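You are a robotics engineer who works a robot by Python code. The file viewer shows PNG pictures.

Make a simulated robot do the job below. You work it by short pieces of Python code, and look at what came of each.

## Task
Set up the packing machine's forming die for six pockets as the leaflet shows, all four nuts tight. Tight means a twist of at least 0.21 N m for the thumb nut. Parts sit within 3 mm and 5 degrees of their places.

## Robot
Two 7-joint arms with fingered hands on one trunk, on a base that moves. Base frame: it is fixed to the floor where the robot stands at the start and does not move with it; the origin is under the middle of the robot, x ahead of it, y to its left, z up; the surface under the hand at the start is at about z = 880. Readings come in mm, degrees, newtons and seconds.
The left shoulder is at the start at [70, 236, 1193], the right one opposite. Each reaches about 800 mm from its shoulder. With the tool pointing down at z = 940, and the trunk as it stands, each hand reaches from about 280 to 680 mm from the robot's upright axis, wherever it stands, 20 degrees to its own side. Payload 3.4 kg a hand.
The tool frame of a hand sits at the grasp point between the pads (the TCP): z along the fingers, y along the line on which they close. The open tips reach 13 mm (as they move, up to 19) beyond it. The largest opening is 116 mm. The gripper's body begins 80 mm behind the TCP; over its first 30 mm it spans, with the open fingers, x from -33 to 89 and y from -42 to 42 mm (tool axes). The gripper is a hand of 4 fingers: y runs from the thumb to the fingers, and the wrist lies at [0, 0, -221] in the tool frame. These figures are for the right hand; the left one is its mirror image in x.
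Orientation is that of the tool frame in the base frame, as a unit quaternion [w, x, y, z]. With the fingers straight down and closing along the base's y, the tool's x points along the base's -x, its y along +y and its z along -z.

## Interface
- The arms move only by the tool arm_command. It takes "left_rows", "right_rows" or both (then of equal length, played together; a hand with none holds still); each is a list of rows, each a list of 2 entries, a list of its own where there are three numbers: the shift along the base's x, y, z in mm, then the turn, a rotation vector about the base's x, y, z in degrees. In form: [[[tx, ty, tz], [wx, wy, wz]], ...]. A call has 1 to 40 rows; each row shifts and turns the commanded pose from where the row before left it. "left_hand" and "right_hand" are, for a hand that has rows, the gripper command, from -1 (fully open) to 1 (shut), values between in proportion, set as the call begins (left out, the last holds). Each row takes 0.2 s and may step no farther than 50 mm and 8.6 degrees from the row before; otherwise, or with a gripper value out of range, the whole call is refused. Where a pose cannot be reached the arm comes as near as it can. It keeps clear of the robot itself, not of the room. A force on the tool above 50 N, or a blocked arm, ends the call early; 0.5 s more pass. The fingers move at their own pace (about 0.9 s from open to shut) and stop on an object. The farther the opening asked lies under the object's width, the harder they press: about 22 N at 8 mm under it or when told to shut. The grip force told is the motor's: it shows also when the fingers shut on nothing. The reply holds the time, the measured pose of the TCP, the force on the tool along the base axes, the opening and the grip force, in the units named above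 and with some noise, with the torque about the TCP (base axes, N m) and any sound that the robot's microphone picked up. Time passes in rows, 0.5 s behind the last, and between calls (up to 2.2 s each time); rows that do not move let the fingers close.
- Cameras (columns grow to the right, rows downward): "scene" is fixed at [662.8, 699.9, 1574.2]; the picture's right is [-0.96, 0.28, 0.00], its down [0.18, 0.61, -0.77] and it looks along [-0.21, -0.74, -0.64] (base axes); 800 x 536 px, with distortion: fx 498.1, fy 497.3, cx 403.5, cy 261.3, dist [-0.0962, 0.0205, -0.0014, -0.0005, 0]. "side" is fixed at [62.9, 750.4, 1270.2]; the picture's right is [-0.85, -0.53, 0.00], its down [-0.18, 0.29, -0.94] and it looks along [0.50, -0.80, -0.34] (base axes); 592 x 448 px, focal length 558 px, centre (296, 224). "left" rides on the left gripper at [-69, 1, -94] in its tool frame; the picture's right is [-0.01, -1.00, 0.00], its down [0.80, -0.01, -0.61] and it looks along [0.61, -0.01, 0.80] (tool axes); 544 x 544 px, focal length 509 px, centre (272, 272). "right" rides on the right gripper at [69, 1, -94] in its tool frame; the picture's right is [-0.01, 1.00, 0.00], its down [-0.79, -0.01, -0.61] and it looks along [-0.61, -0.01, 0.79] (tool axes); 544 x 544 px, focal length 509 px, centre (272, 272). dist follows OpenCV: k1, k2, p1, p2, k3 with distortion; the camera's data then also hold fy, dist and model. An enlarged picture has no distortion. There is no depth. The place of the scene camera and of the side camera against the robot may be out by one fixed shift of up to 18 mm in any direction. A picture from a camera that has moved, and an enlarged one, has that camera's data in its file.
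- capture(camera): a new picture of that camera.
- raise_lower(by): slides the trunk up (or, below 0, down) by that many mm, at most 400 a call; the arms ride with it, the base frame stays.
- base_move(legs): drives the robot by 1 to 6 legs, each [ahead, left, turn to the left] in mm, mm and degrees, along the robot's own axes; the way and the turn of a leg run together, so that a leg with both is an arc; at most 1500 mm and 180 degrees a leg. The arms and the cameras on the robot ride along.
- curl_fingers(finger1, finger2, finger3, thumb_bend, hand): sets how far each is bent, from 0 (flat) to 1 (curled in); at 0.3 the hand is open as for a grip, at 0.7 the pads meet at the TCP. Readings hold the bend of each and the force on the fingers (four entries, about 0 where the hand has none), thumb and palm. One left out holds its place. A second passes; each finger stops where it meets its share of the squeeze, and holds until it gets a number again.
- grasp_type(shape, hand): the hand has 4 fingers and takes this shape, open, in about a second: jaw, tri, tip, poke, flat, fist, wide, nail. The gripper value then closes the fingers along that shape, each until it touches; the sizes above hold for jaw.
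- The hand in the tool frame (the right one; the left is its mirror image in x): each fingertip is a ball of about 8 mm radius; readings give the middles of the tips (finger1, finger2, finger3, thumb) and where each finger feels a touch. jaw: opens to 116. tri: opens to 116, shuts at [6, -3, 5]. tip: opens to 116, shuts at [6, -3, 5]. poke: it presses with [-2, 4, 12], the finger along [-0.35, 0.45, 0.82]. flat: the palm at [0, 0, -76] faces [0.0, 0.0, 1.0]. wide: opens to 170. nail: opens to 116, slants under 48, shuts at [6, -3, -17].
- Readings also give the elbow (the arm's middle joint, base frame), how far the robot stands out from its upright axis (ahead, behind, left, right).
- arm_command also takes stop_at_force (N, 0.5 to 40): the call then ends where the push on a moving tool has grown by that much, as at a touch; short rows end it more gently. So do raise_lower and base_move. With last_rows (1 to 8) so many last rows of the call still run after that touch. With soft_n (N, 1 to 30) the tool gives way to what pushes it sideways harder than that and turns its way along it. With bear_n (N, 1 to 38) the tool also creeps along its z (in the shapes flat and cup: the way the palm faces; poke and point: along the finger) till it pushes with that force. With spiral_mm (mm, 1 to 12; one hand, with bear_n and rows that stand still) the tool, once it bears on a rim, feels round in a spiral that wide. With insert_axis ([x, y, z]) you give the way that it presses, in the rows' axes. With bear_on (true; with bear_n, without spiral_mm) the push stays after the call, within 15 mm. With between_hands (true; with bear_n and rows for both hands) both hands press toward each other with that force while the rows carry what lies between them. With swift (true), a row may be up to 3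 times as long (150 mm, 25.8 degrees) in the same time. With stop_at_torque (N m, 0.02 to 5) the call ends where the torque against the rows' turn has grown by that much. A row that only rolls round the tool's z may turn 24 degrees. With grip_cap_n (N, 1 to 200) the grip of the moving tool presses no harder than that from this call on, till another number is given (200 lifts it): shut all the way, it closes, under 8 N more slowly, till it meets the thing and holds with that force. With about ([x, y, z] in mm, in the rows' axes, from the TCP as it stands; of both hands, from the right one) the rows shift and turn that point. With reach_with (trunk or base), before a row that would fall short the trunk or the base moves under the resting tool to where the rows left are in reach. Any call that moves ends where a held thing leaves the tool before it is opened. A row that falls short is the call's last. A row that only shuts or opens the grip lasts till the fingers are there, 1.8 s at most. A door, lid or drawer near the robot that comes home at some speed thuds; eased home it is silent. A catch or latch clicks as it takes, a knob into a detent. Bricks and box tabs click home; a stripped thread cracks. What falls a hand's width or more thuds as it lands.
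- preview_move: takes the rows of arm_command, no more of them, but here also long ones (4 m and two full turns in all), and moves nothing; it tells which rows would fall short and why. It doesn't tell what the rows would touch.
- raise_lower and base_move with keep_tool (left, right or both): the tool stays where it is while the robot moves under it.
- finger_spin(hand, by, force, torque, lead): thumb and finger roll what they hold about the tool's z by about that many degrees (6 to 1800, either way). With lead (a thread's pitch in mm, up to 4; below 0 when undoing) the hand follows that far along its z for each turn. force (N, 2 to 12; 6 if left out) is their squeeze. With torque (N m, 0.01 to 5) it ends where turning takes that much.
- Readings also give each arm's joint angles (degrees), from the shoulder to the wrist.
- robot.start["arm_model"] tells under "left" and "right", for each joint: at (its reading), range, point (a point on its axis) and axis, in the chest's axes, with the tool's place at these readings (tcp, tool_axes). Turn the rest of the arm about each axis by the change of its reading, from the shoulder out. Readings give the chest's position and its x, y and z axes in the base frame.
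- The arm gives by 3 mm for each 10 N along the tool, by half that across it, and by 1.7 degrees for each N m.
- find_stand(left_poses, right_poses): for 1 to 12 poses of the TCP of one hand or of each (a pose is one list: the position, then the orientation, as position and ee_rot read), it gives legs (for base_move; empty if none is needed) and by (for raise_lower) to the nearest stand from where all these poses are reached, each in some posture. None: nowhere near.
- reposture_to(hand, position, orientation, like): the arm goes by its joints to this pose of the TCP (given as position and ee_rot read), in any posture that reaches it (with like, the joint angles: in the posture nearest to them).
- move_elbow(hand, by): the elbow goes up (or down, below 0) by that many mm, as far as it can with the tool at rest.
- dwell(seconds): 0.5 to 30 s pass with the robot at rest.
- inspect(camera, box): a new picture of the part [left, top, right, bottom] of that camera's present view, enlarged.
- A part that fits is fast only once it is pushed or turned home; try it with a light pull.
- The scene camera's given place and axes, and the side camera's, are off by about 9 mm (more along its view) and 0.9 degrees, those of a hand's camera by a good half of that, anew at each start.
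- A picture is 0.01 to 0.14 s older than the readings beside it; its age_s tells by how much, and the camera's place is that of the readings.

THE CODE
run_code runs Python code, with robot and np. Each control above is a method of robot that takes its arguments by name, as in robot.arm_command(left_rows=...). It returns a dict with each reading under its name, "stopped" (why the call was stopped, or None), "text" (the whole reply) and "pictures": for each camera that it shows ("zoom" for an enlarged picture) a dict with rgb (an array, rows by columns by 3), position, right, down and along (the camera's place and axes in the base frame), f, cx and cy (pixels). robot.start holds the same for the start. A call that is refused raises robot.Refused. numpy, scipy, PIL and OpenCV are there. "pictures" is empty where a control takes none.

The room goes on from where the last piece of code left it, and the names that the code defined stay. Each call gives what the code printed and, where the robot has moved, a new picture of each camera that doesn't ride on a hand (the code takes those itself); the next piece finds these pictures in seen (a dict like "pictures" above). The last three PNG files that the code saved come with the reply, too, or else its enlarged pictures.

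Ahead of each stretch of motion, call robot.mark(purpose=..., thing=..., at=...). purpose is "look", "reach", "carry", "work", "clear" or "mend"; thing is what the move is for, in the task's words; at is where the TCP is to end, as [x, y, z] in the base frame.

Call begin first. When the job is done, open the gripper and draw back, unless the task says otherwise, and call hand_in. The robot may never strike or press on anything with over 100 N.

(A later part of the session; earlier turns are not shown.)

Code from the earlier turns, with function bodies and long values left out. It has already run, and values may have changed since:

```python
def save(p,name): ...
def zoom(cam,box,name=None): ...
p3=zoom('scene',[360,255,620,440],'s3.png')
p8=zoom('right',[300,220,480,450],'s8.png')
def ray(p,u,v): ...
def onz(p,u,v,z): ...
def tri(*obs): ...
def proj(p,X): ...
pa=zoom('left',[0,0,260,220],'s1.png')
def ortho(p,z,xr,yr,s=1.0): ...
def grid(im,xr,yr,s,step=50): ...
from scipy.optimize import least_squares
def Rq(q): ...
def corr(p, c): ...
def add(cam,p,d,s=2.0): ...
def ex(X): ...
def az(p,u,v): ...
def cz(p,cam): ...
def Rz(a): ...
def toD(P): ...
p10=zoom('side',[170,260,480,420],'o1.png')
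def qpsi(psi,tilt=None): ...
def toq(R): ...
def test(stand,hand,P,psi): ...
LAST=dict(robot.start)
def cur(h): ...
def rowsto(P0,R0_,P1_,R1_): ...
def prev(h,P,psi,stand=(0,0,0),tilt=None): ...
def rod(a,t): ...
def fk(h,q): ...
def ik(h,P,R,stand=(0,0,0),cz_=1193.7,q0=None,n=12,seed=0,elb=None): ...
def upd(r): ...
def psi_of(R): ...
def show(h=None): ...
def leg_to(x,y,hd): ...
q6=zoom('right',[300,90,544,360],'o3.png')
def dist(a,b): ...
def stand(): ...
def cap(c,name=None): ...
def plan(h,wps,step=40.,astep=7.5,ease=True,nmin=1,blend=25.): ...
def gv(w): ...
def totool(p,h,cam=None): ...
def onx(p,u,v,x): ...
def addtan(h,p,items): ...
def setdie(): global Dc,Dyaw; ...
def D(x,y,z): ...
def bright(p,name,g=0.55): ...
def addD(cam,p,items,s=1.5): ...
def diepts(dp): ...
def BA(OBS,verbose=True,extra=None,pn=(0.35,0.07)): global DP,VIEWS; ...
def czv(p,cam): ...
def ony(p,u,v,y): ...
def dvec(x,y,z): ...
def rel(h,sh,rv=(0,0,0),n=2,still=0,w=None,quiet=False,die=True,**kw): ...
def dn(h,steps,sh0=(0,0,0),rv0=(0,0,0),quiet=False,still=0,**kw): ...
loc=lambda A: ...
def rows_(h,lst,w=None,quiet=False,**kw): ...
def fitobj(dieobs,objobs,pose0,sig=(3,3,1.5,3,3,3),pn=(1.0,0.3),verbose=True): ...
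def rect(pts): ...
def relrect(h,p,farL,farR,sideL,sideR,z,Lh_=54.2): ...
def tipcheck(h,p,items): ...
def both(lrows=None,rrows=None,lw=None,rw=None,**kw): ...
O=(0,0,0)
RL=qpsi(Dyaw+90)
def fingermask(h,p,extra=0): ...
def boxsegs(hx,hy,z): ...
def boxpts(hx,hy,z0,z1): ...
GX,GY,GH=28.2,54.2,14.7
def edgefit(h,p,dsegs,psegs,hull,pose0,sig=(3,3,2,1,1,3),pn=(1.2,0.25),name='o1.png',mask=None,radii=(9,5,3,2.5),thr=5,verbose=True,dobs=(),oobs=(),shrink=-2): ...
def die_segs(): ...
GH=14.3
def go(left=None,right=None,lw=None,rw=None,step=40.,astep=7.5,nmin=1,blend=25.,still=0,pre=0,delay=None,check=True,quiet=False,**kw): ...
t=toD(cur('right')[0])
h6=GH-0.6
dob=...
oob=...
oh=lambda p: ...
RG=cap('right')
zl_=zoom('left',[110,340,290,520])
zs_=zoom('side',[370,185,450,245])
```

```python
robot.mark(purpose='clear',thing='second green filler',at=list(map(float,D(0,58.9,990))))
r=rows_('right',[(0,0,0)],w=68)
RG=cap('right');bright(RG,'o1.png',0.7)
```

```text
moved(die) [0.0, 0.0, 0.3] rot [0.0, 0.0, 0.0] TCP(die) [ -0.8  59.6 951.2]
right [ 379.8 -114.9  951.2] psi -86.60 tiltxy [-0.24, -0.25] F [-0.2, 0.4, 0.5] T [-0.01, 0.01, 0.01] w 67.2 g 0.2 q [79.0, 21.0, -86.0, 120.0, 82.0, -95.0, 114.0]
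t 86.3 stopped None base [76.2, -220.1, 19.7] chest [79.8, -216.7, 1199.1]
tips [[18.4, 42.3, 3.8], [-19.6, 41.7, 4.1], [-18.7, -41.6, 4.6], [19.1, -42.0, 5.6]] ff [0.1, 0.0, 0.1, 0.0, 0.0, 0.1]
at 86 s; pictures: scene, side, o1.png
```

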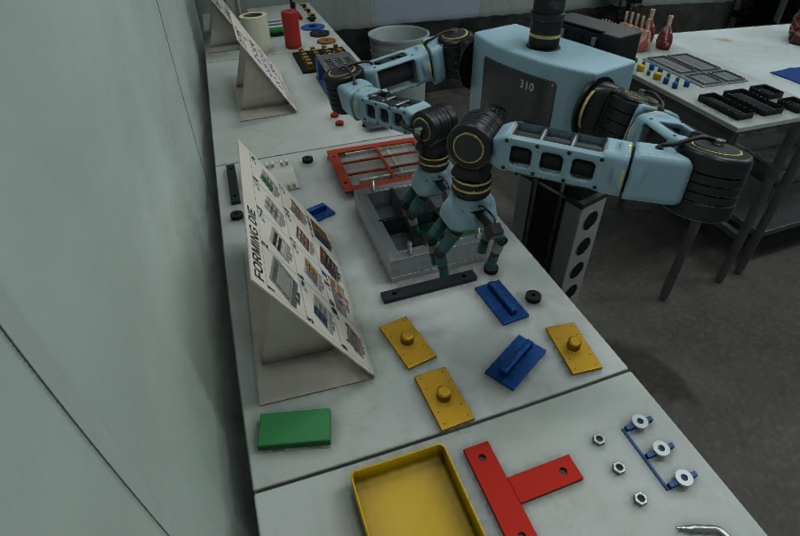

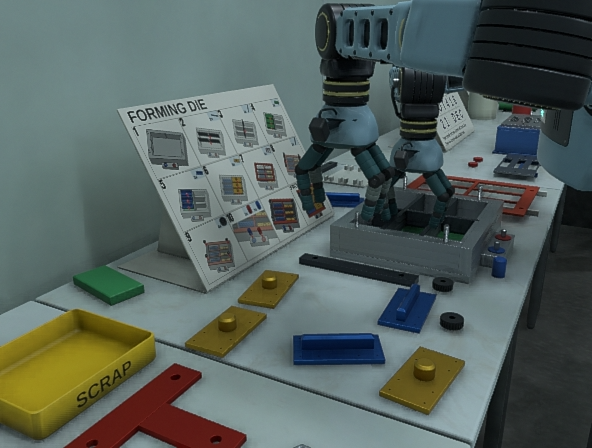

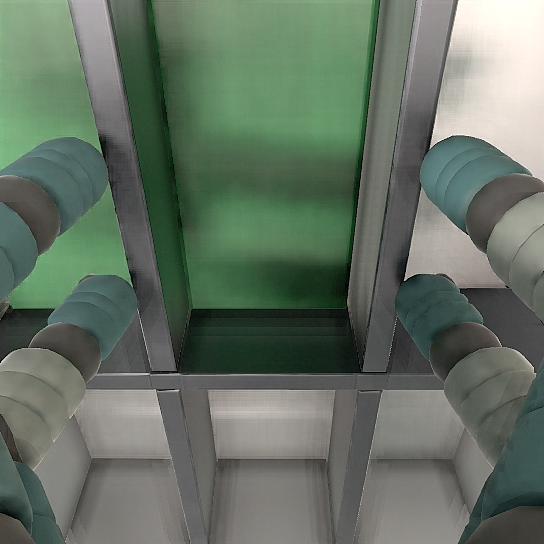

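```python
Pr,Rr=cur('right')
r=go(right=[(Pr+[0,0,55],Rr),((440,-260,1035),qpsi(-45)),((516,-400,1050),qpsi(30))],step=45,astep=8.3,blend=30,grip_cap_n=200)
robot.mark(purpose='reach',thing='third green filler',at=[723,261,897])
lg=leg_to(80,-45,-10);print(lg)
r=upd(robot.base_move(legs=[lg]));show();print(LAST['stands out'])
for psi in (170,-10): print(psi,ik('left',(723,261,897),qpsi(psi),stand(),cz_=LAST['chest position'][2],q0=LAST['left_joint angles'],n=1))
```

```text
right [ 516.2 -398.1 1050.8] psi 30.13 tiltxy [-0.28, 0.16] F [0.3, -0.5, -0.8] T [0.02, -0.03, -0.02] w 67.3 g 0.1 q [76.0, 84.0, -60.0, 129.0, 99.0, -103.0, -56.0]
t 90.8 stopped None base [76.2, -220.1, 19.7] chest [77.5, -218.5, 1199.2]
[18.80042696810394, 176.11693029681535, -29.7]
left [ 523.9   81.  1030.9] psi 64.27 tiltxy [0.5, -0.36] F [0.4, 0.6, 0.3] T [-0.01, 0.01, 0.0] w 70.3 g 0.0 q [107.0, 57.0, -99.0, 118.0, -80.0, 90.0, 44.0]
right [ 373.7 -419.4 1049.7] psi 0.57 tiltxy [-0.12, 0.34] F [-0.4, -0.3, 0.7] T [0.0, 0.0, -0.04] w 67.3 g 0.1 q [76.0, 84.0, -60.0, 129.0, 99.0, -103.0, -56.0]
t 92.9 stopped None base [80.2, -46.0, -9.8] chest [82.6, -47.0, 1199.2]
[489.0, 263.0, 515.0, 575.0]
170 [(array([ 81.8,  45.6, -91.7,  51. , -89.8,  80.6,  95.3]), np.float64(34.40918511516041), array([ 280.4,  412.3, 1167.9]))]
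-10 [(array([ 81.8,  45.6, -91.7,  51. , -89.8,  80.6, -84.7]), np.float64(34.404886704144886), array([ 280.4,  412.3, 1167.9]))]
at 93 s; pictures: scene, side
```

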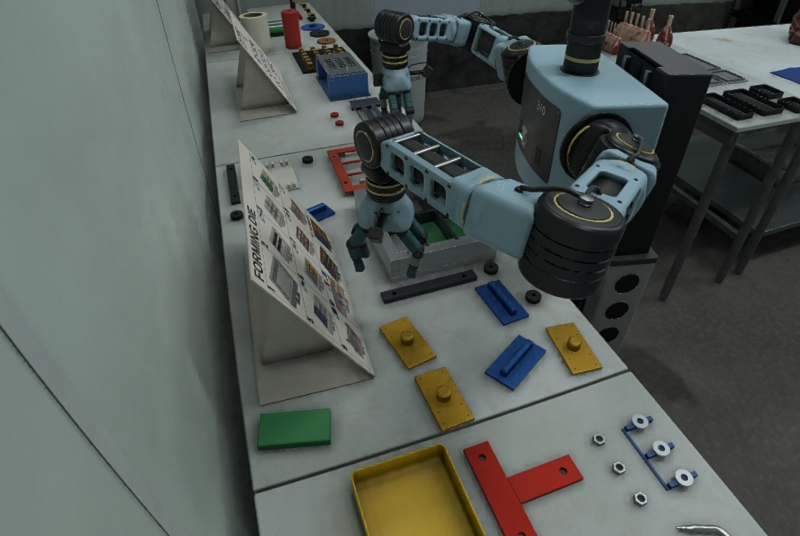

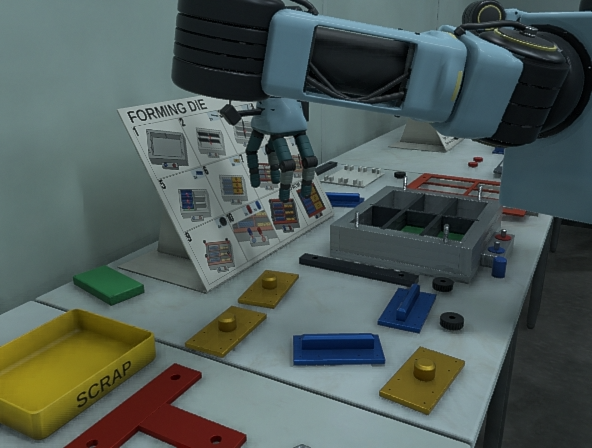

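```python
Rg3=qpsi(170.0)
r=go(left=[((535,240,1015),qpsi(140)),((590,285,995),Rg3),((700,283,962),Rg3),((723,262,940),Rg3),((723,262,922),Rg3)],step=45,astep=8.3,blend=30,grip_cap_n=200)
LG=cap('left');bright(LG,'o1.png',0.8)
```

```text
left [724.7 263.7 921.5] psi 170.24 tiltxy [-0.35, -0.08] F [0.1, 0.6, 0.8] T [-0.02, 0.01, -0.02] w 70.3 g 0.0 q [91.0, 46.0, -105.0, 52.0, -80.0, 79.0, 95.0]
t 97.1 stopped None base [80.2, -46.0, -9.8] chest [82.1, -44.6, 1200.1]
at 97 s; pictures: scene, side, o1.png
```

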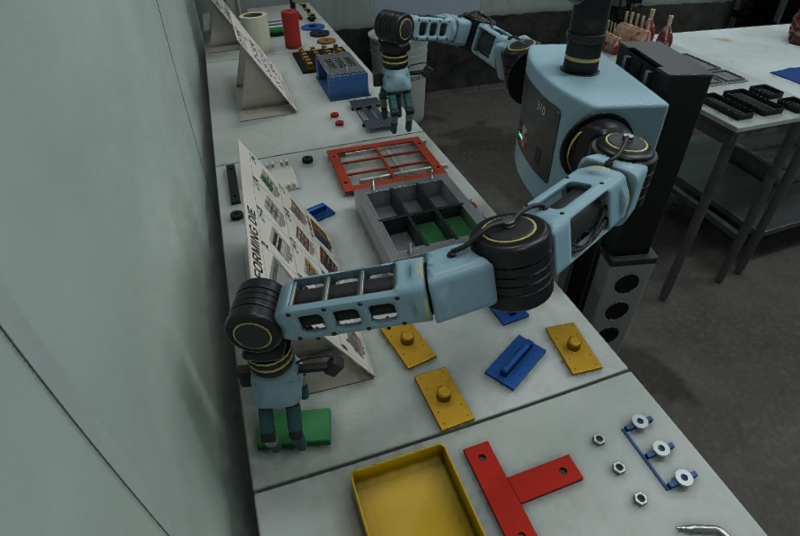

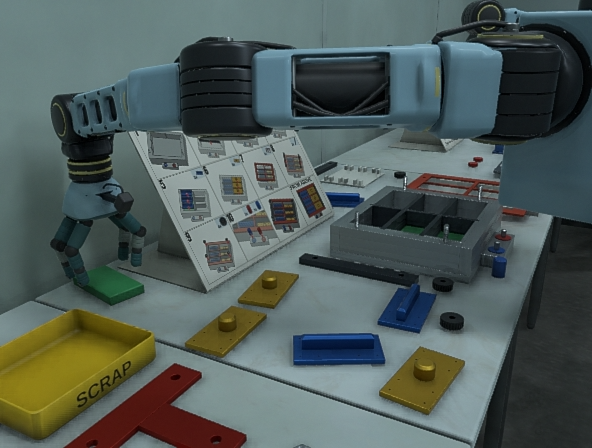

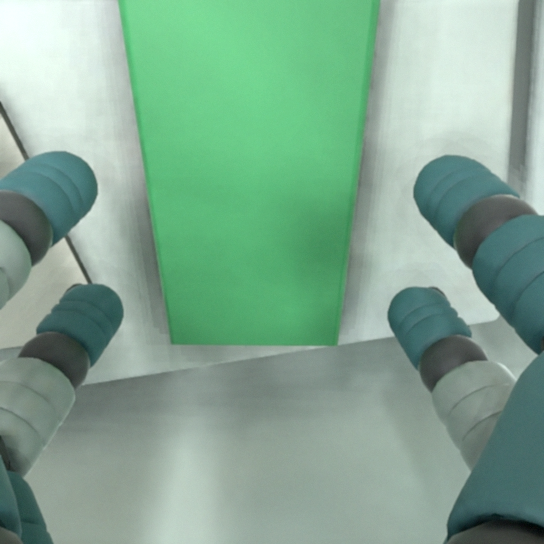

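```python
c3,y3=relrect('left',LG,(171.5,344),(339,345),(118,0),(380,0),895.2)
P,R=cur('left');dlt=c3-P;dy_=(y3-psi_of(R)+180)%360-180;print(dlt,dy_)
r=both([(dlt[0],dlt[1],-8,0,0,dy_),(0,0,-10),(0,0,-7)])
r=both([O,O],lw=0,grip_cap_n=10)
bright(cap('left'),'o1.png',0.8)
```

```text
left width 56.86 56.52 centre [720.5 260.6 895.2] rel [ -4.2  -3.1 -26.3] in tool [-3.5  3.7 26.3] dir 170.42 psi 170.24
[ -4.2  -3.1 -26.3] 0.17678458312511225
left [719.6 260.6 896.8] psi 170.13 tiltxy [-0.35, -0.08] F [0.1, 0.9, 0.4] T [0.05, -0.01, -0.01] w 70.3 g 0.2 q [89.0, 46.0, -105.0, 54.0, -81.0, 77.0, 96.0]
t 98.1 stopped None base [80.2, -46.0, -9.8] chest [83.8, -45.1, 1194.3]
  tips [[-19.6, 43.5, 5.5], [19.6, 43.3, 5.5], [19.5, -43.0, 4.4], [-18.9, -43.4, 5.2]] ff [0.1, 0.1, 0.0, 0.1, 0.0, 0.0]
left [719.6 260.7 896.6] psi 170.13 tiltxy [-0.35, -0.08] F [-0.1, 0.8, 0.7] T [-0.01, 0.01, 0.0] w 51.5 g 10.0 q [89.0, 46.0, -105.0, 54.0, -81.0, 77.0, 96.0]
t 99.3 stopped None base [80.2, -46.0, -9.8] chest [83.9, -45.0, 1194.3]
  tips [[-19.3, 34.9, 4.9], [19.0, 34.3, 4.9], [18.2, -34.0, 4.0], [-19.0, -33.4, 5.2]] ff [8.0, 8.0, 7.8, 0.0, 8.5, 0.0]
at 99 s; pictures: scene, side, o1.png
```

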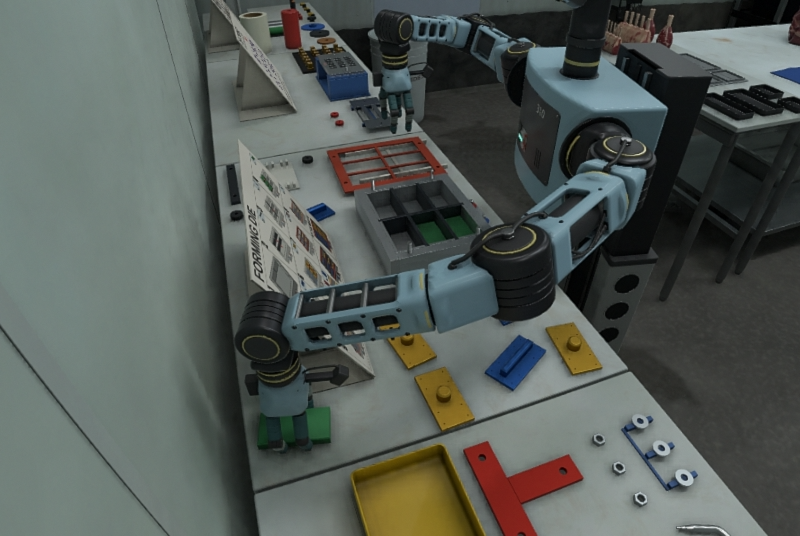

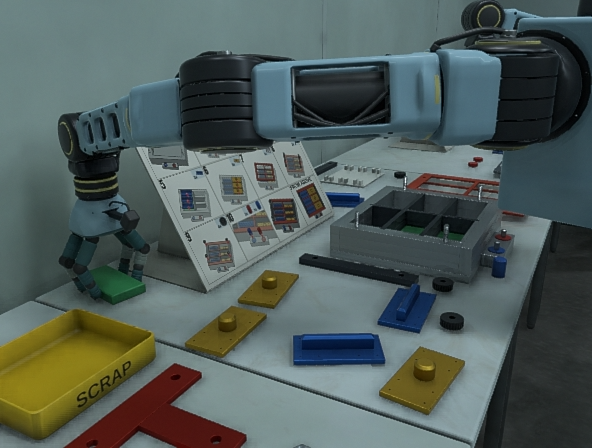

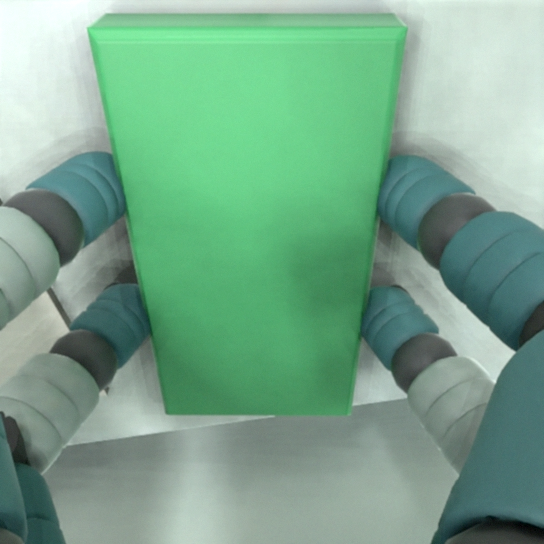

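```python
robot.mark(purpose='carry',thing='third green filler',at=list(map(float,D(66,58.9,951))))
Pl,Rl=cur('left')
wl=[(Pl+[0,0,30],Rl),((695,285,965),Rl),((570,280,1000),Rl),((470,90,1008),qpsi(115)),(D(66,80,1004),RL),(D(66,60,985),RL),(D(66,60,961),RL)]
r=go(left=wl,step=42,astep=8,blend=30,grip_cap_n=5)
print(toD(cur('left')[0]),LAST['left_fingertips'],LAST['left_finger forces'])
LG=cap('left');t=toD(cur('left')[0])
xf=edgefit('left',LG,die_segs(),boxsegs(GX,GY,h6)[:3],[boxpts(GX,GY,0,GH)],np.array([t[0],t[1]-2,t[2]-15,0,0,0.]))
zc_=zoom('scene',[365,195,455,265]);bright(zc_,'o2.png',0.7);zs_=zoom('side',[340,180,420,240]);bright(zs_,'o3.png',0.7)
```

```text
left [ 447.  -110.9  960.3] psi 93.65 tiltxy [0.33, -0.15] F [0.2, 1.1, -1.7] T [-0.02, 0.03, -0.01] w 52.1 g 4.7 q [99.0, 19.0, -100.0, 109.0, -85.0, 80.0, 103.0]
t 104.5 stopped None base [80.2, -46.0, -9.8] chest [82.3, -46.0, 1191.4]
[ 66.6  59.5 960.3] [[-19.3, 34.9, 4.9], [19.0, 34.3, 4.9], [18.2, -34.0, 4.0], [-19.0, -34.3, 4.0]] [4.4, 4.1, 4.1, 0.0, 4.2, 0.0]
pose [66.14, 61.95, 947.67, -2.98, 0.22, 0.04] sd [0.24, 0.95, 0.49, 0.51, 0.64, 0.16] cam ['left'] [1.24, 0.84, 0.39, -0.04, -0.16, 0.01] n [165, 70]
at 104 s; pictures: scene, side, o1.png, o2.png, o3.png
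```

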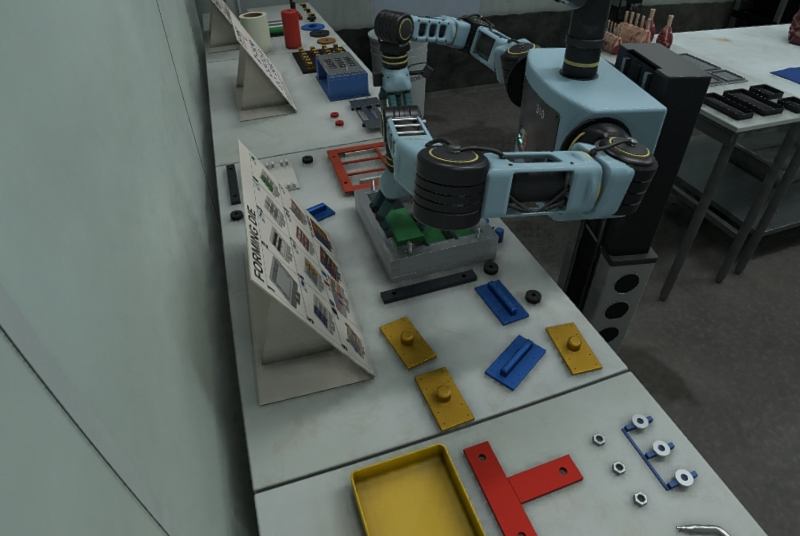

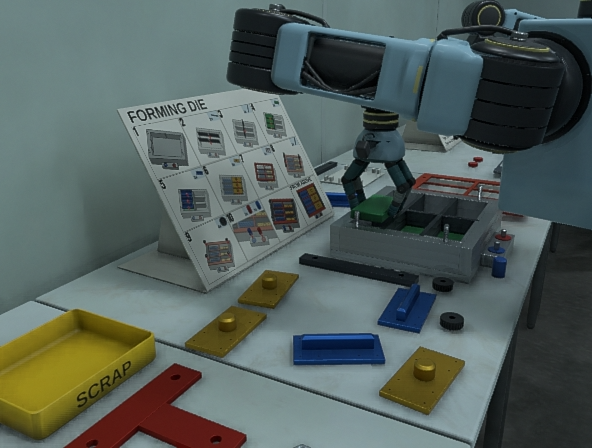

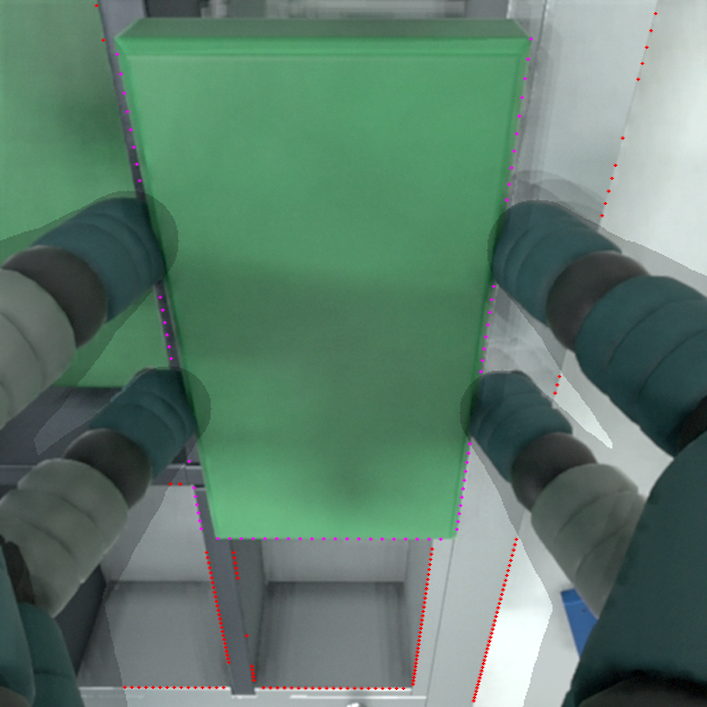

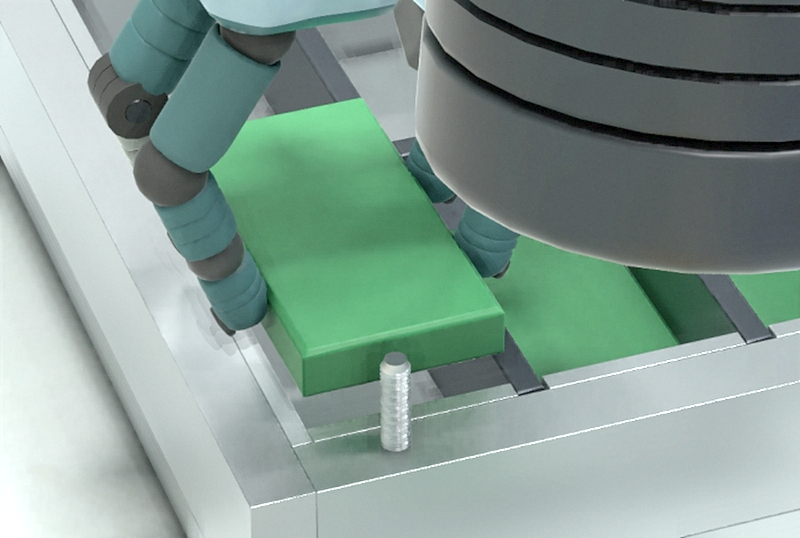

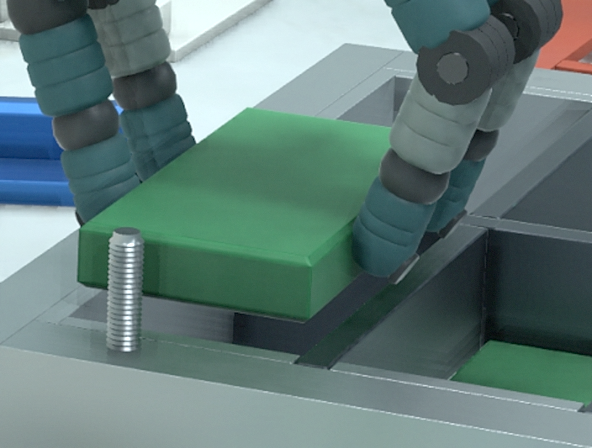

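```python
dob=[('scene',zc_,(396,359),'sx,sy,zs'),('scene',zc_,(251,506),'ox,oy'),('scene',zc_,(311,442),'a,b+t'),('scene',zc_,(517,397),'s+w/2,b+t'),('scene',zc_,(549,388),'s-w/2,b+t'),('scene',zc_,(541,376),'s-w/2,b'),('scene',zc_,(747,344),'-s+w/2,b+t'),('scene',zc_,(777,336),'-s-w/2,b+t'),
     ('side',zs_,(125,232),'sx,sy,zs'),('side',zs_,(292,363),'s+w/2,b+t'),('side',zs_,(329,369),'s-w/2,b+t'),('side',zs_,(346,43),'ox,-oy'),('side',zs_,(396,75),'a,-b'),('side',zs_,(0,344),'ox,oy','-ox,oy')]
oob=[('scene',zc_,(303,398),(GX,GY,0.3)),('scene',zc_,(503,351),(-GX,GY,0.3)),('scene',zc_,(303,357),(GX,GY,h6)),('scene',zc_,(505,312),(-GX,GY,h6)),('scene',zc_,(362,97),(-GX,-GY,GH)),('side',zs_,(78,283),(GX,GY,0.3)),('side',zs_,(308,321),(-GX,GY,0.3)),('side',zs_,(79,229),(GX,GY,h6)),('side',zs_,(248,107),(GX,-GY,GH))]
oh=lambda p:[('left',p,(165.5,414),(-GX,-GY,h6)),('left',p,(351,415),(GX,-GY,h6)),('left',p,(89,30),(-GX,GY,h6)),('left',p,(408.5,29),(GX,GY,h6))]
xf=edgefit('left',LG,die_segs(),boxsegs(GX,GY,h6)[1:3],[boxpts(GX,GY,0,GH)],np.array([t[0],t[1]-2,t[2]-15,0,0,0.]),dobs=dob,oobs=oob+oh(LG),name=None,radii=(6,4,2.5))
```

```text
pose [66.78, 55.6, 945.71, -0.19, -0.24, 0.8] sd [0.15, 0.49, 0.25, 0.15, 0.34, 0.1] cam ['left', 'scene', 'side'] [1.07, 2.19, 0.6, 0.19, -0.13, -0.04, 0.1, 0.2, 0.32, -0.01, 0.01, -0.11, 0.52, 0.31, 0.0, -0.04, -0.04, -0.25] n [193, 49]
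man [[0.0, 0.8], [0.1, 0.4], [1.1, -0.5], [0.1, -1.0], [-0.1, -0.2], [-0.1, -0.4], [-1.0, -0.3], [-0.6, 0.2], [1.5, 0.8], [-0.2, -0.1], [0.3, 0.2], [-0.1, -0.3], [-0.6, 0.1], [0.4], [0.4, 0.1], [-0.0, 0.8], [0.2, 0.5], [-0.4, 0.3], [0.2, -0.8], [0.2, -0.0], [-0.0, -0.1], [0.5, -0.2], [-1.6, -0.5], [0.7, 0.4], [-0.5, -0.6], [-0.3, -0.6], [0.0, 1.2]]
at 104 s; pictures: none, as the robot has not moved
```

```python
r=rows_('left',[(-0.4,1.65,-2.2,0,0,-0.4)]*2)
LG=cap('left');zc_=zoom('scene',[365,195,455,265]);bright(zc_,'o2.png',0.7);zs_=zoom('side',[340,180,420,240]);bright(zs_,'o3.png',0.7)
xf=edgefit('left',LG,die_segs(),boxsegs(GX,GY,h6)[1:3],[boxpts(GX,GY,0,GH)],np.array([66,58.9,941.3,-0.19,-0.24,0.]),sig=(2,2,1,.2,.3,2),oobs=oh(LG),name=None,radii=(6,4,2.5))
```

```text
moved(die) [0.2, 3.29, -4.1] rot [0.17, 0.16, -0.73] TCP(die) [ 66.8  62.8 956.2]
left [ 447.  -107.6  956.2] psi 92.92 tiltxy [0.16, 0.0] F [0.3, -0.6, -1.8] T [-0.03, 0.01, 0.0] w 52.1 g 5.1 q [99.0, 20.0, -100.0, 110.0, -85.0, 80.0, 102.0]
t 105.3 stopped None base [80.2, -46.0, -9.8] chest [82.3, -46.0, 1191.4]
tips [[-19.3, 34.9, 4.9], [19.0, 34.3, 4.9], [18.2, -34.0, 4.0], [-19.0, -34.3, 4.0]] ff [4.3, 4.2, 4.1, 0.0, 4.3, 0.1]
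pose [66.09, 60.87, 940.78, -0.17, -0.23, -0.02] sd [0.17, 0.52, 0.28, 0.15, 0.25, 0.11] cam ['left'] [-0.82, 0.35, 0.03, 0.15, -0.1, -0.06] n [166, 47]
man [[0.9, 0.4], [-0.2, -0.3], [-0.1, -1.0], [-0.2, 0.7]]
at 105 s; pictures: scene, side, o2.png, o3.png
```

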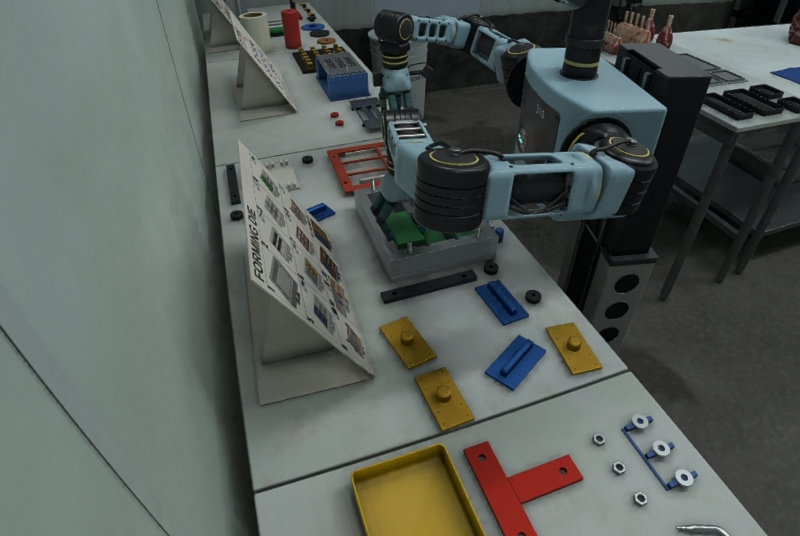

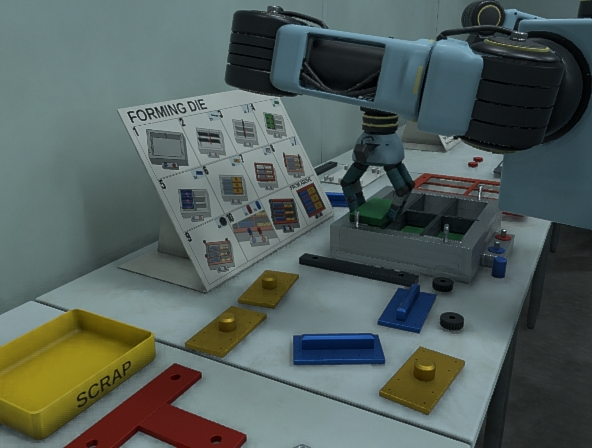

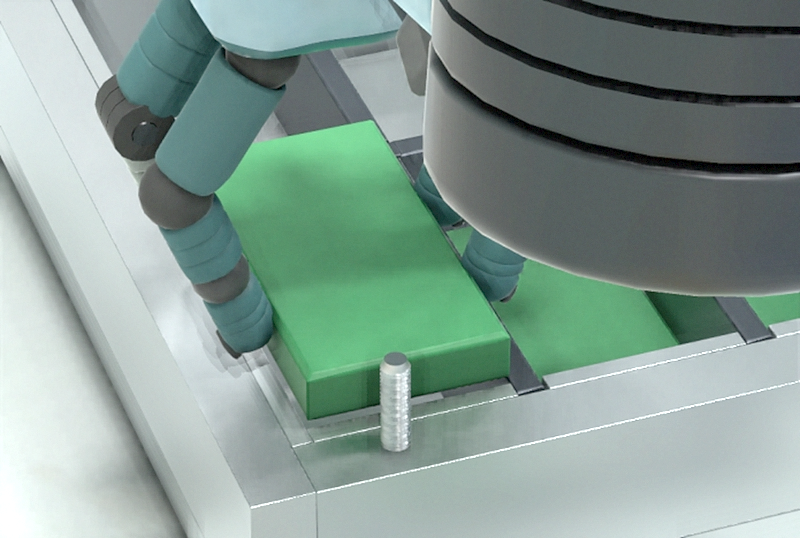

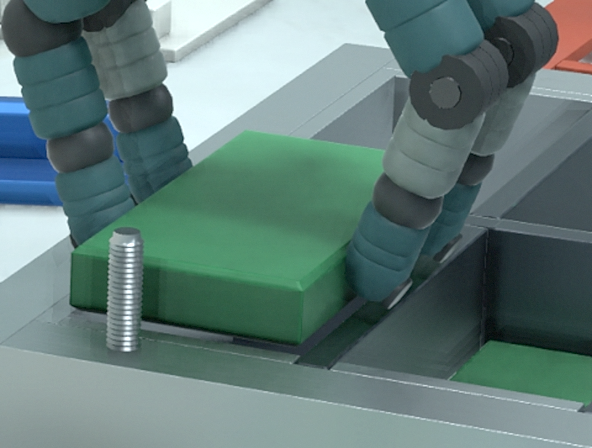

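```python
dob=[(o[0],zc_ if o[0]=='scene' else zs_)+o[2:] for o in dob]
oob=[('scene',zc_,(309,422),(GX,GY,0.3)),('scene',zc_,(509,375),(-GX,GY,0.3)),('scene',zc_,(309,381),(GX,GY,h6)),('scene',zc_,(511,336),(-GX,GY,h6)),('scene',zc_,(372,119),(-GX,-GY,GH)),('side',zs_,(70,306),(GX,GY,0.3)),('side',zs_,(301,344),(-GX,GY,0.3)),('side',zs_,(71,252),(GX,GY,h6)),('side',zs_,(245,130),(GX,-GY,GH))]
xf=edgefit('left',LG,die_segs(),boxsegs(GX,GY,h6)[1:3],[boxpts(GX,GY,0,GH)],np.array([66,59.5,941.3,-0.19,-0.24,0.]),dobs=dob,oobs=oob+oh(LG),name=None,radii=(4,2.5))
dx,dy=66-xf[0],58.9-xf[1]
if abs(dx)<1.2 and abs(dy)<2:
    r=dn('left',[0.3,0.7,1,1,1,1,1],sh0=(dx,dy,0),stop_at_force=2.5)
    LG=cap('left');zc_=zoom('scene',[365,195,455,265]);bright(zc_,'o2.png',0.7);zs_=zoom('side',[340,180,420,240]);bright(zs_,'o3.png',0.7)
    xf=edgefit('left',LG,die_segs(),boxsegs(GX,GY,h6)[1:3],[boxpts(GX,GY,0,GH)],np.array([66,58.9,937,-0.19,-0.24,0.]),sig=(2,2,2,.2,.3,2),oobs=oh(LG),name=None,radii=(6,4,2.5))
```

```text
pose [66.07, 60.53, 941.01, 0.09, -0.16, -0.01] sd [0.15, 0.45, 0.26, 0.18, 0.35, 0.11] cam ['left', 'scene', 'side'] [-0.87, 1.02, 0.15, 0.28, -0.07, -0.06, 0.05, 0.15, 0.32, -0.01, 0.02, -0.08, 0.4, 0.42, 0.01, -0.03, -0.04, -0.22] n [164, 47]
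man [[-0.0, 0.9], [0.1, 0.5], [1.0, -0.5], [0.0, -1.0], [-0.1, -0.2], [-0.1, -0.5], [-1.0, -0.4], [-0.7, 0.1], [1.6, 0.6], [0.1, -0.3], [0.5, -0.1], [-0.0, -0.5], [-0.5, -0.1], [0.2], [0.2, -0.1], [0.3, 1.0], [-0.1, 0.3], [-0.2, 0.5], [0.6, -0.3], [0.1, 0.1], [-0.9, 0.6], [0.5, -0.1], [-1.0, -0.2], [0.8, 0.6], [-0.3, -0.5], [-0.7, -0.4], [0.1, 1.2]]
moved(die) [-1.07, -1.04, -5.1] rot [0.0, 0.0, 0.0] TCP(die) [ 65.7  61.7 951.1]
left [ 446.  -108.7  951.1] psi 92.92 tiltxy [0.16, 0.0] F [0.3, 0.5, -0.8] T [-0.03, 0.0, 0.0] w 52.4 g 4.4 q [98.0, 19.0, -101.0, 110.0, -86.0, 80.0, 102.0]
t 107.4 stopped stopped in row 7 (left hand): the force on the tool changed by as much as was asked; the commanded pose now lies on the row's line, as far along as the tool got base [80.2, -46.0, -9.8] chest [82.3, -46.1, 1191.4]
["stopped in row 7 (left hand): the force on the tool changed by as much as was asked; the commanded pose now lies on the row's line, as far along as the tool got"]
pose [65.7, 59.35, 937.13, -0.17, -0.29, -0.1] sd [0.16, 0.52, 0.28, 0.15, 0.26, 0.11] cam ['left'] [0.65, 0.47, 0.01, 0.16, -0.04, -0.01] n [160, 49]
man [[1.0, 0.5], [-0.1, -0.5], [-0.1, -0.9], [0.1, 0.7]]
at 107 s; pictures: scene, side, o2.png, o3.png
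```

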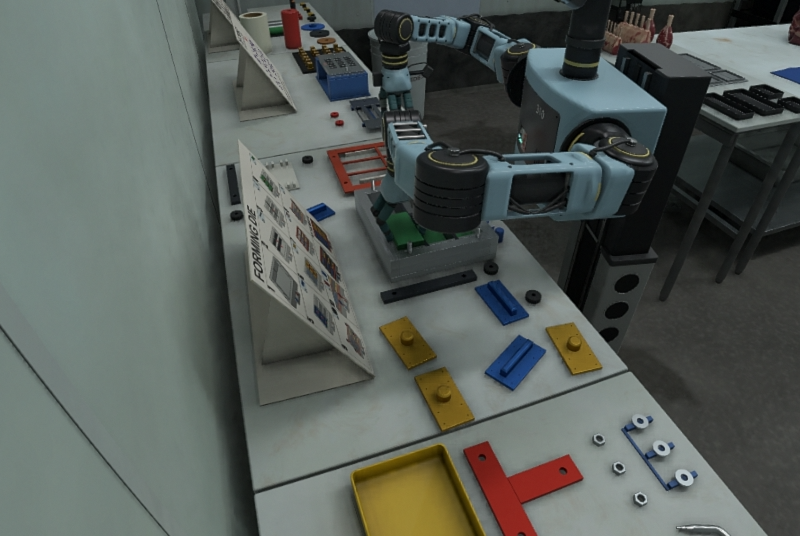

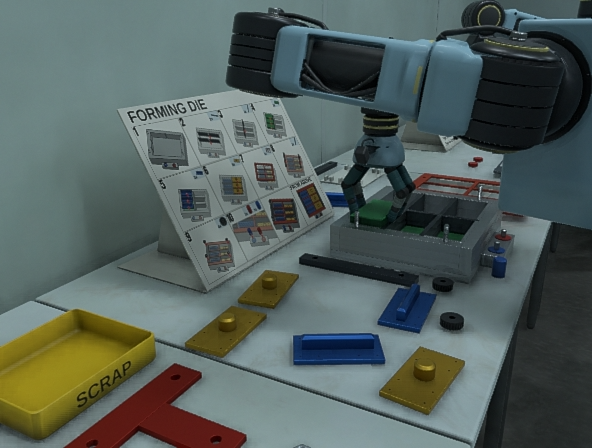

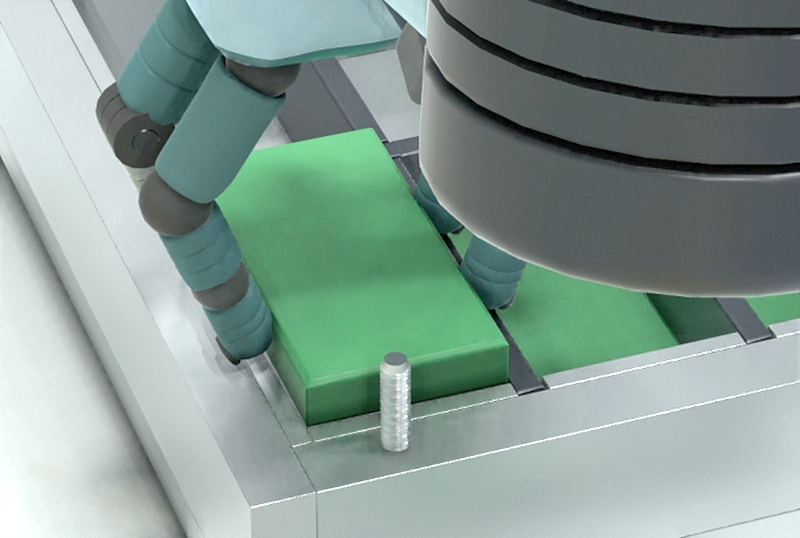

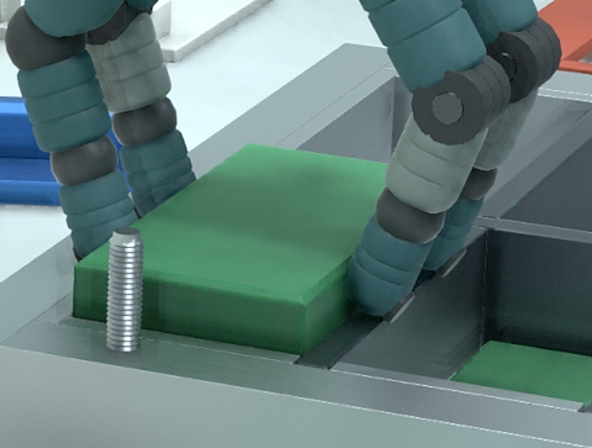

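```python
robot.mark(purpose='clear',thing='third green filler',at=list(map(float,D(66,58.9,1000))))
r=rows_('left',[(0,0,0)],w=70)
LG=cap('left');bright(LG,'o1.png',0.7)
P3=cz(p3,'scene');P10=cz(p10,'side');PA=czv(pa,'left');Q6_=czv(q6,'right');P8=czv(p8,'right')
zp=886.5
print('blue1');b1=rect([onz(PA,*uv,zp) for uv in [(-8,50),(272,11),(311,168),(50,203)]])
print('blue1');b1=rect([tri((P3,*a),(P10,*b))[0] for a,b in [((348,91),(437,142)),((418,70),(509,154)),((502,170),(477,221)),((430,193),(397,207))]])
print('blue2');b2=rect([tri((P3,*a),(P10,*b))[0] for a,b in [((474,226),(399,232)),((554,272),(411,281)),((459,381),(237,282)),((378,331),(235,233))]])
print('blue3');b3=rect([tri((Q6_,*a),(P8,*b))[0] for a,b in [((342,41),(183,121)),((503,28),(324,73)),((448,278),(388,262)),((316,286),(261,299))]])
print('y1');y1_=rect([tri((P3,*a),(P10,*b))[0] for a,b in [((80,203),(183,108)),((156,173),(246,115)),((241,285),(199,174)),((162,317),(130,166))]])
print('y2');y2_=rect([tri((P3,*a),(P10,*b))[0] for a,b in [((179,344),(119,177)),((266,317),(184,193)),((350,465),(99,266)),((257,498),(29,248))]])
print('y3');y3_=rect([tri((P3,*a),(P10,*b))[0] for a,b in [((551,207),(478,254)),((633,192),(564,281)),((717,323),(493,374)),((631,339),(400,341))]])
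print('knob tops',tri((P3,158,224),(P10,190,116)),tri((P3,262,382),(P10,109,195)),tri((P3,635,243),(P10,486,283)))
print('rib b2 top ends',tri((P3,505,244),(P10,387,231)),tri((P3,433,328),(P10,255,232)))
print('rib b3 top',tri((Q6_,431,86),(P8,268,151)),tri((Q6_,396,279),(P8,324,290)))
print('rib b1',[onz(PA,*uv,901) for uv in [(22,121),(250,84),(257,123),(33,153)]])
```

```text
moved(die) [-0.09, 0.11, 0.2] rot [0.0, 0.0, 0.0] TCP(die) [ 65.6  61.8 951.3]
left [ 445.9 -108.6  951.3] psi 92.92 tiltxy [0.16, 0.0] F [0.0, 0.2, 0.1] T [0.01, -0.02, -0.01] w 69.2 g 0.1 q [98.0, 19.0, -101.0, 110.0, -86.0, 80.0, 102.0]
t 108.3 stopped None base [80.2, -46.0, -9.8] chest [82.1, -46.1, 1191.4]
tips [[-18.9, 42.8, 5.4], [19.0, 41.8, 4.7], [19.3, -42.6, 4.8], [-18.9, -42.6, 4.7]] ff [0.0, 0.0, 0.1, 0.0, 0.1, 0.0]
blue1
centre [304.3  88.4 886.5] sides [107.2  56.3 108.6  57. ] long dir -82.17342086695788
blue1
centre [304.2  89.8 887.6] sides [ 56.5 106.7  55.6 107.8] long dir 97.45033176284149
blue2
centre [340.2 233.3 887.5] sides [ 57.6 107.8  55.3 110.1] long dir 32.55479176162295
blue3
centre [ 624.  -308.3  886.4] sides [ 57.3 108.4  56.5 106.1] long dir 23.726087682402156
y1
centre [508.1 136.8 888.2] sides [ 56.4 107.9  55.3 107.7] long dir 103.20030578392422
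y2
centre [485.  267.8 888.4] sides [ 56.1 108.8  55.2 109.1] long dir 95.50959029595633
y3
centre [229.5 235.3 888.3] sides [ 56.8 107.7  55.2 108.3] long dir 86.50901035148283
knob tops (array([508.3, 137.6, 907.8]), [1.1, 1.1]) (array([485.2, 267. , 906.3]), [0.1, 0.1]) (array([230.4, 234.3, 905.5]), [0.2, 0.2])
rib b2 top ends (array([305.6, 210. , 903.7]), [1.3, 1.3]) (array([376. , 257.2, 905.2]), [1.4, 1.4])
rib b3 top (array([ 586.4, -325.6,  903.9]), [0.3, 0.3]) (array([ 662.8, -291.7,  903.3]), [0.0, 0.0])
rib b1 [array([304.1, 133.9, 901. ]), array([318. ,  46.5, 901. ]), array([304.4,  46.2, 901. ]), array([292.5, 133.2, 901. ])]
at 108 s; pictures: scene, side, o1.png
```

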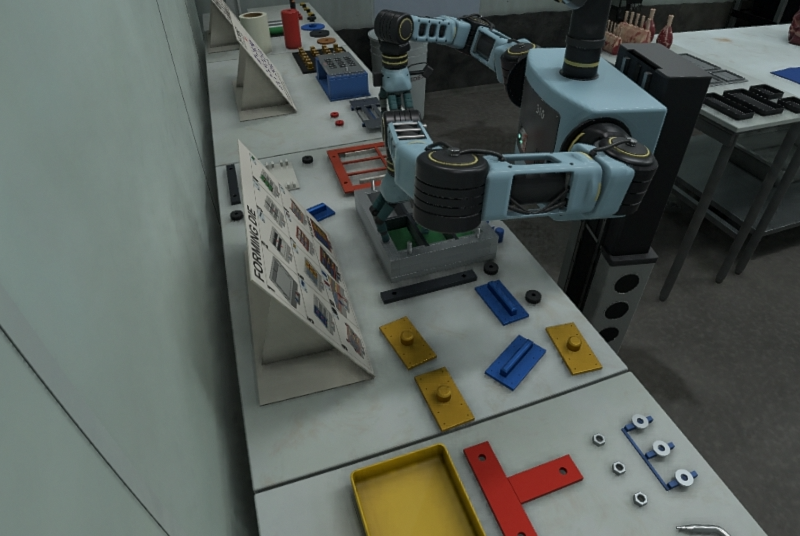

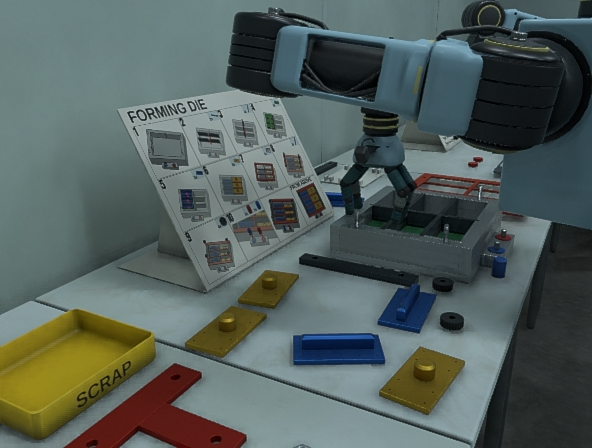

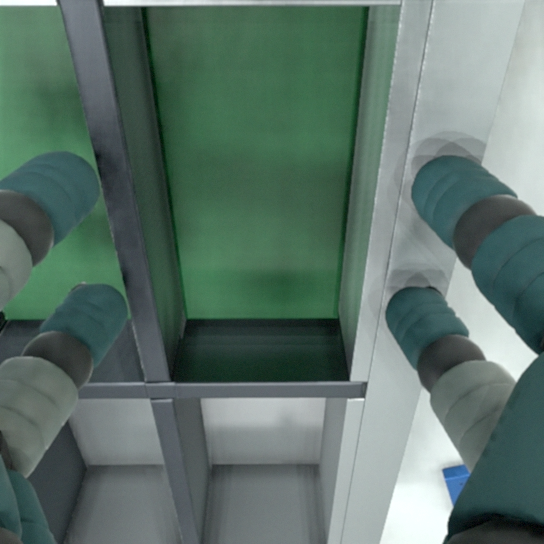

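```python
S3=(5,-135,9)
ql=[99,40,-100,110,-85,80,60];qr=[80,60,-80,100,88,-90,20]
for n,h,P,psi in [('b1','left',(304,89,902),97.6),('b2','left',(340,233,902),32.5),('pFL','left',D(-66,59,937),93.5),('pML','left',D(0,59,937),93.5),('b3','right',(624,-308,902),23.7),('pBL','right',D(66,59,937),-86.5),('y1','left',(508,137,903),13),('y3','left',(230,235,903),-3.5),('y3up','left',(230,235,990),-3.5),('pBR','left',D(66,-59,917),3.5),('pBRup','left',D(66,-59,1010),3.5),('pFR','left',D(-66,-59,917),3.5),('frame','right',(388,-497,895),2.4),('frame2','right',D(0,0,990),-86.5),('nB','left',(240,98,892),90),('nA','left',(285,-4,892),90)]:
    s=ik(h,P,qpsi(psi),S3,cz_=1195,q0=ql if h=='left' else qr,n=1);print(n,[(np.round(a).tolist(),round(b)) for a,b,c in s])
```

```text
b1 [([82.0, 60.0, -98.0, 135.0, -103.0, 83.0, 75.0], 9)]
b2 [([69.0, 78.0, -81.0, 121.0, -100.0, 82.0, -23.0], 23)]
pFL [([99.0, 11.0, -104.0, 114.0, -86.0, 76.0, 97.0], 30)]
pML [([97.0, 10.0, -103.0, 101.0, -85.0, 78.0, 84.0], 33)]
b3 [([81.0, 37.0, -89.0, 64.0, 85.0, -83.0, -78.0], 32)]
pBL [([91.0, 26.0, -97.0, 100.0, 89.0, -83.0, 80.0], 32)]
y1 [([87.0, 37.0, -98.0, 81.0, -91.0, 80.0, -42.0], 35)]
y3 [([43.0, 103.0, -63.0, 143.0, -100.0, 71.0, -58.0], 1)]
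y3up []
pBR [([85.0, -19.0, -96.0, 54.0, -91.0, 84.0, -21.0], 4)]
pBRup [([100.0, -19.0, -96.0, 55.0, -77.0, 88.0, -22.0], 4)]
pFR [([89.0, -13.0, -99.0, 89.0, -91.0, 81.0, 6.0], 10)]
frame [([35.0, 104.0, -57.0, 125.0, 88.0, -66.0, -59.0], 19)]
frame2 [([100.0, 41.0, -97.0, 123.0, 96.0, -85.0, 86.0], 21)]
nB []
nA [([88.0, 38.0, -106.0, 133.0, -103.0, 79.0, 87.0], 11)]
at 108 s; pictures: none, as the robot has not moved
```

```python
Pl,Rl=cur('left');Rb3=qpsi(23.7)
robot.mark(purpose='reach',thing='blue insert',at=[624,-308,902])
r=go(left=[(Pl+[0,0,55],Rl),((448,123,1025),qpsi(88))],right=[((600,-318,985),Rb3),((624,-308.3,950),Rb3),((624,-308.3,926),Rb3)],rw=26,step=42,blend=30,grip_cap_n=8)
RG=cap('right');bright(RG,'o1.png',0.6)
```

```text
left [ 448.2  124.4 1024.9] psi 87.73 tiltxy [-0.0, -0.16] F [0.2, 0.7, 0.3] T [0.02, -0.01, 0.01] w 69.3 g 0.1 q [105.0, 73.0, -94.0, 137.0, -79.0, 94.0, 72.0]
t 111.5 stopped None base [80.2, -46.0, -9.8] chest [83.0, -44.8, 1194.9]
right [ 625.1 -309.1  925.2] psi 23.90 tiltxy [0.0, 0.0] F [0.4, -0.8, 0.3] T [-0.01, 0.0, -0.01] w 25.4 g 0.0 q [75.0, 26.0, -73.0, 66.0, 74.0, -94.0, -86.0]
t 111.5 stopped None base [80.2, -46.0, -9.8] chest [83.0, -44.8, 1194.9]
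at 111 s; pictures: scene, side, o1.png
```

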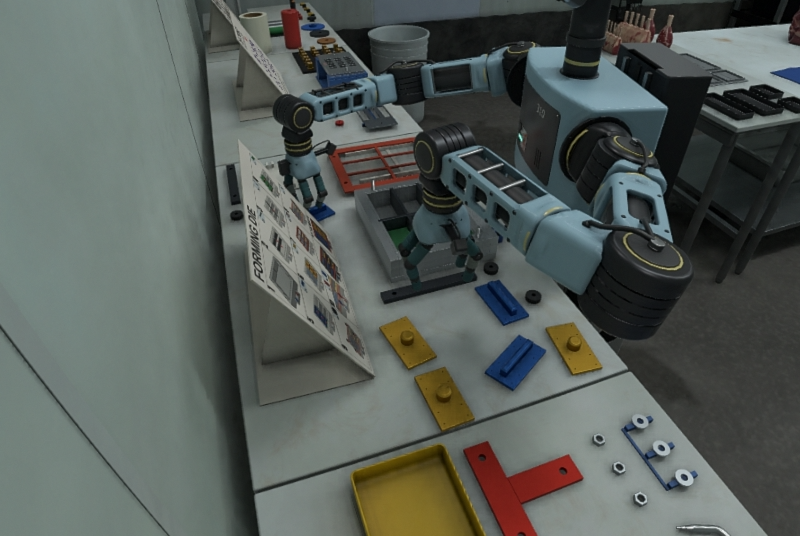

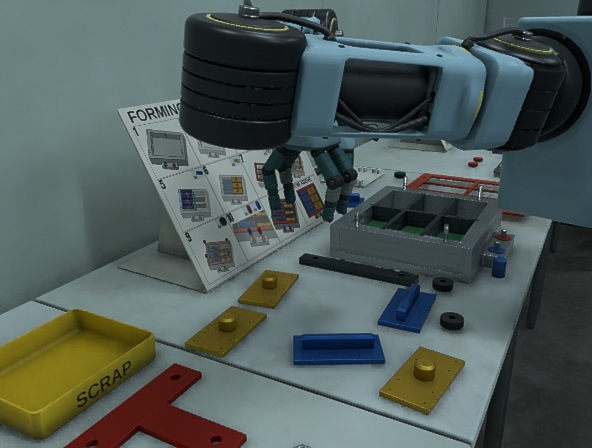

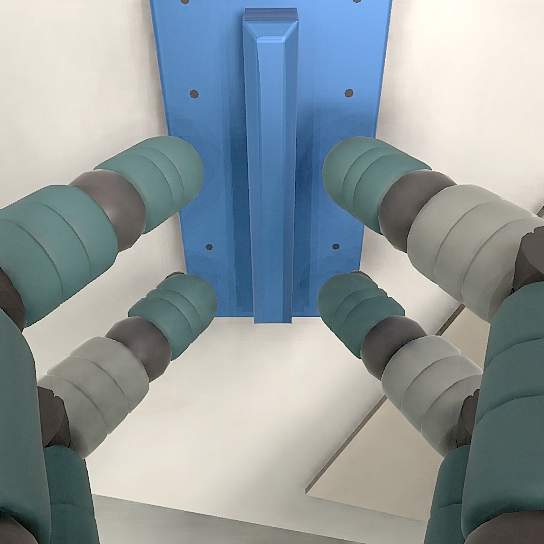

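```python
HX,HY1,HY2=20.2,24.25,46.25
print([round(dist(f'B3_{i}',f'B3_{j}'),1) for i,j in[(0,1),(2,3),(4,5),(6,7),(0,2),(2,4),(4,6)]])
def pnp_flat(h,p,items,z0):
    """part lying level: items (uv,(x,y,dz)); part +y points to the camera's side; returns centre, direction of +y, z"""
    P,R=cur(h);Q=cz(p,h);cd=Q['position']-P;a0=np.degrees(np.arctan2(cd[1],cd[0]))-90
    def res(x): return np.concatenate([proj(Q,x[:3]+Rz(x[3])@np.array(e,float))[0]-uv for uv,e in items]+[[(x[2]-z0)/3]])
    s=least_squares(res,[P[0],P[1],z0,a0]);x=s.x
    print('centre',x[:3],'yaw',round(x[3],2),'rel',x[:3]-P,'tool',R.T@(x[:3]-P),'res',np.abs(s.fun).max().round(1));return x
x=pnp_flat('right',RG,[((194,93.5),(-HX,HY1,0)),((349,93),(HX,HY1,0)),((209,246.5),(-HX,-HY1,0)),((336,246.5),(HX,-HY1,0))],886.5)
Q=cz(RG,'right')
def onplane(Q,uv,P0,n): o,d_=ray(Q,*uv);return o+d_*((P0-o)@n)/(d_@n)
ey=Rz(x[3])@[0,1,0]
for uv in [(245,9),(297,9),(243,21),(299,21),(256,39),(286,39),(254,323),(291,323)]: 
    print(uv,Rz(-x[3])@(onz(Q,*uv,x[2])-x[:3]),Rz(-x[3])@(onplane(Q,uv,x[:3]+ey*(44 if uv[1]<100 else -44),ey)-x[:3]))
```

```text
[np.float64(40.1), np.float64(40.1), np.float64(40.2), np.float64(40.3), np.float64(22.0), np.float64(48.3), np.float64(21.8)]
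centre [ 622.5 -307.5  886.1] yaw -246.44 rel [ -2.6   1.6 -39.1] tool [ 1.7  2.5 39.1] res 0.2
(245, 9) [-6.2 44.1  0. ] [-6.2 44.  -0.5]
(297, 9) [ 6.1 44.   0. ] [ 6.1 44.  -0.2]
(243, 21) [-6.8 41.5  0. ] [-6.1 44.  12.5]
(299, 21) [ 6.7 41.4  0. ] [ 6.1 44.  12.7]
(256, 39) [-3.7 37.5  0. ] [-2.9 44.  28.3]
(286, 39) [ 3.6 37.4  0. ] [ 2.9 44.  28.4]
(254, 323) [ -6.7 -57.6   0. ] [ -6.  -44.   14.4]
(291, 323) [  6.5 -57.6   0. ] [  5.9 -44.   14.4]
at 111 s; pictures: none, as the robot has not moved
```

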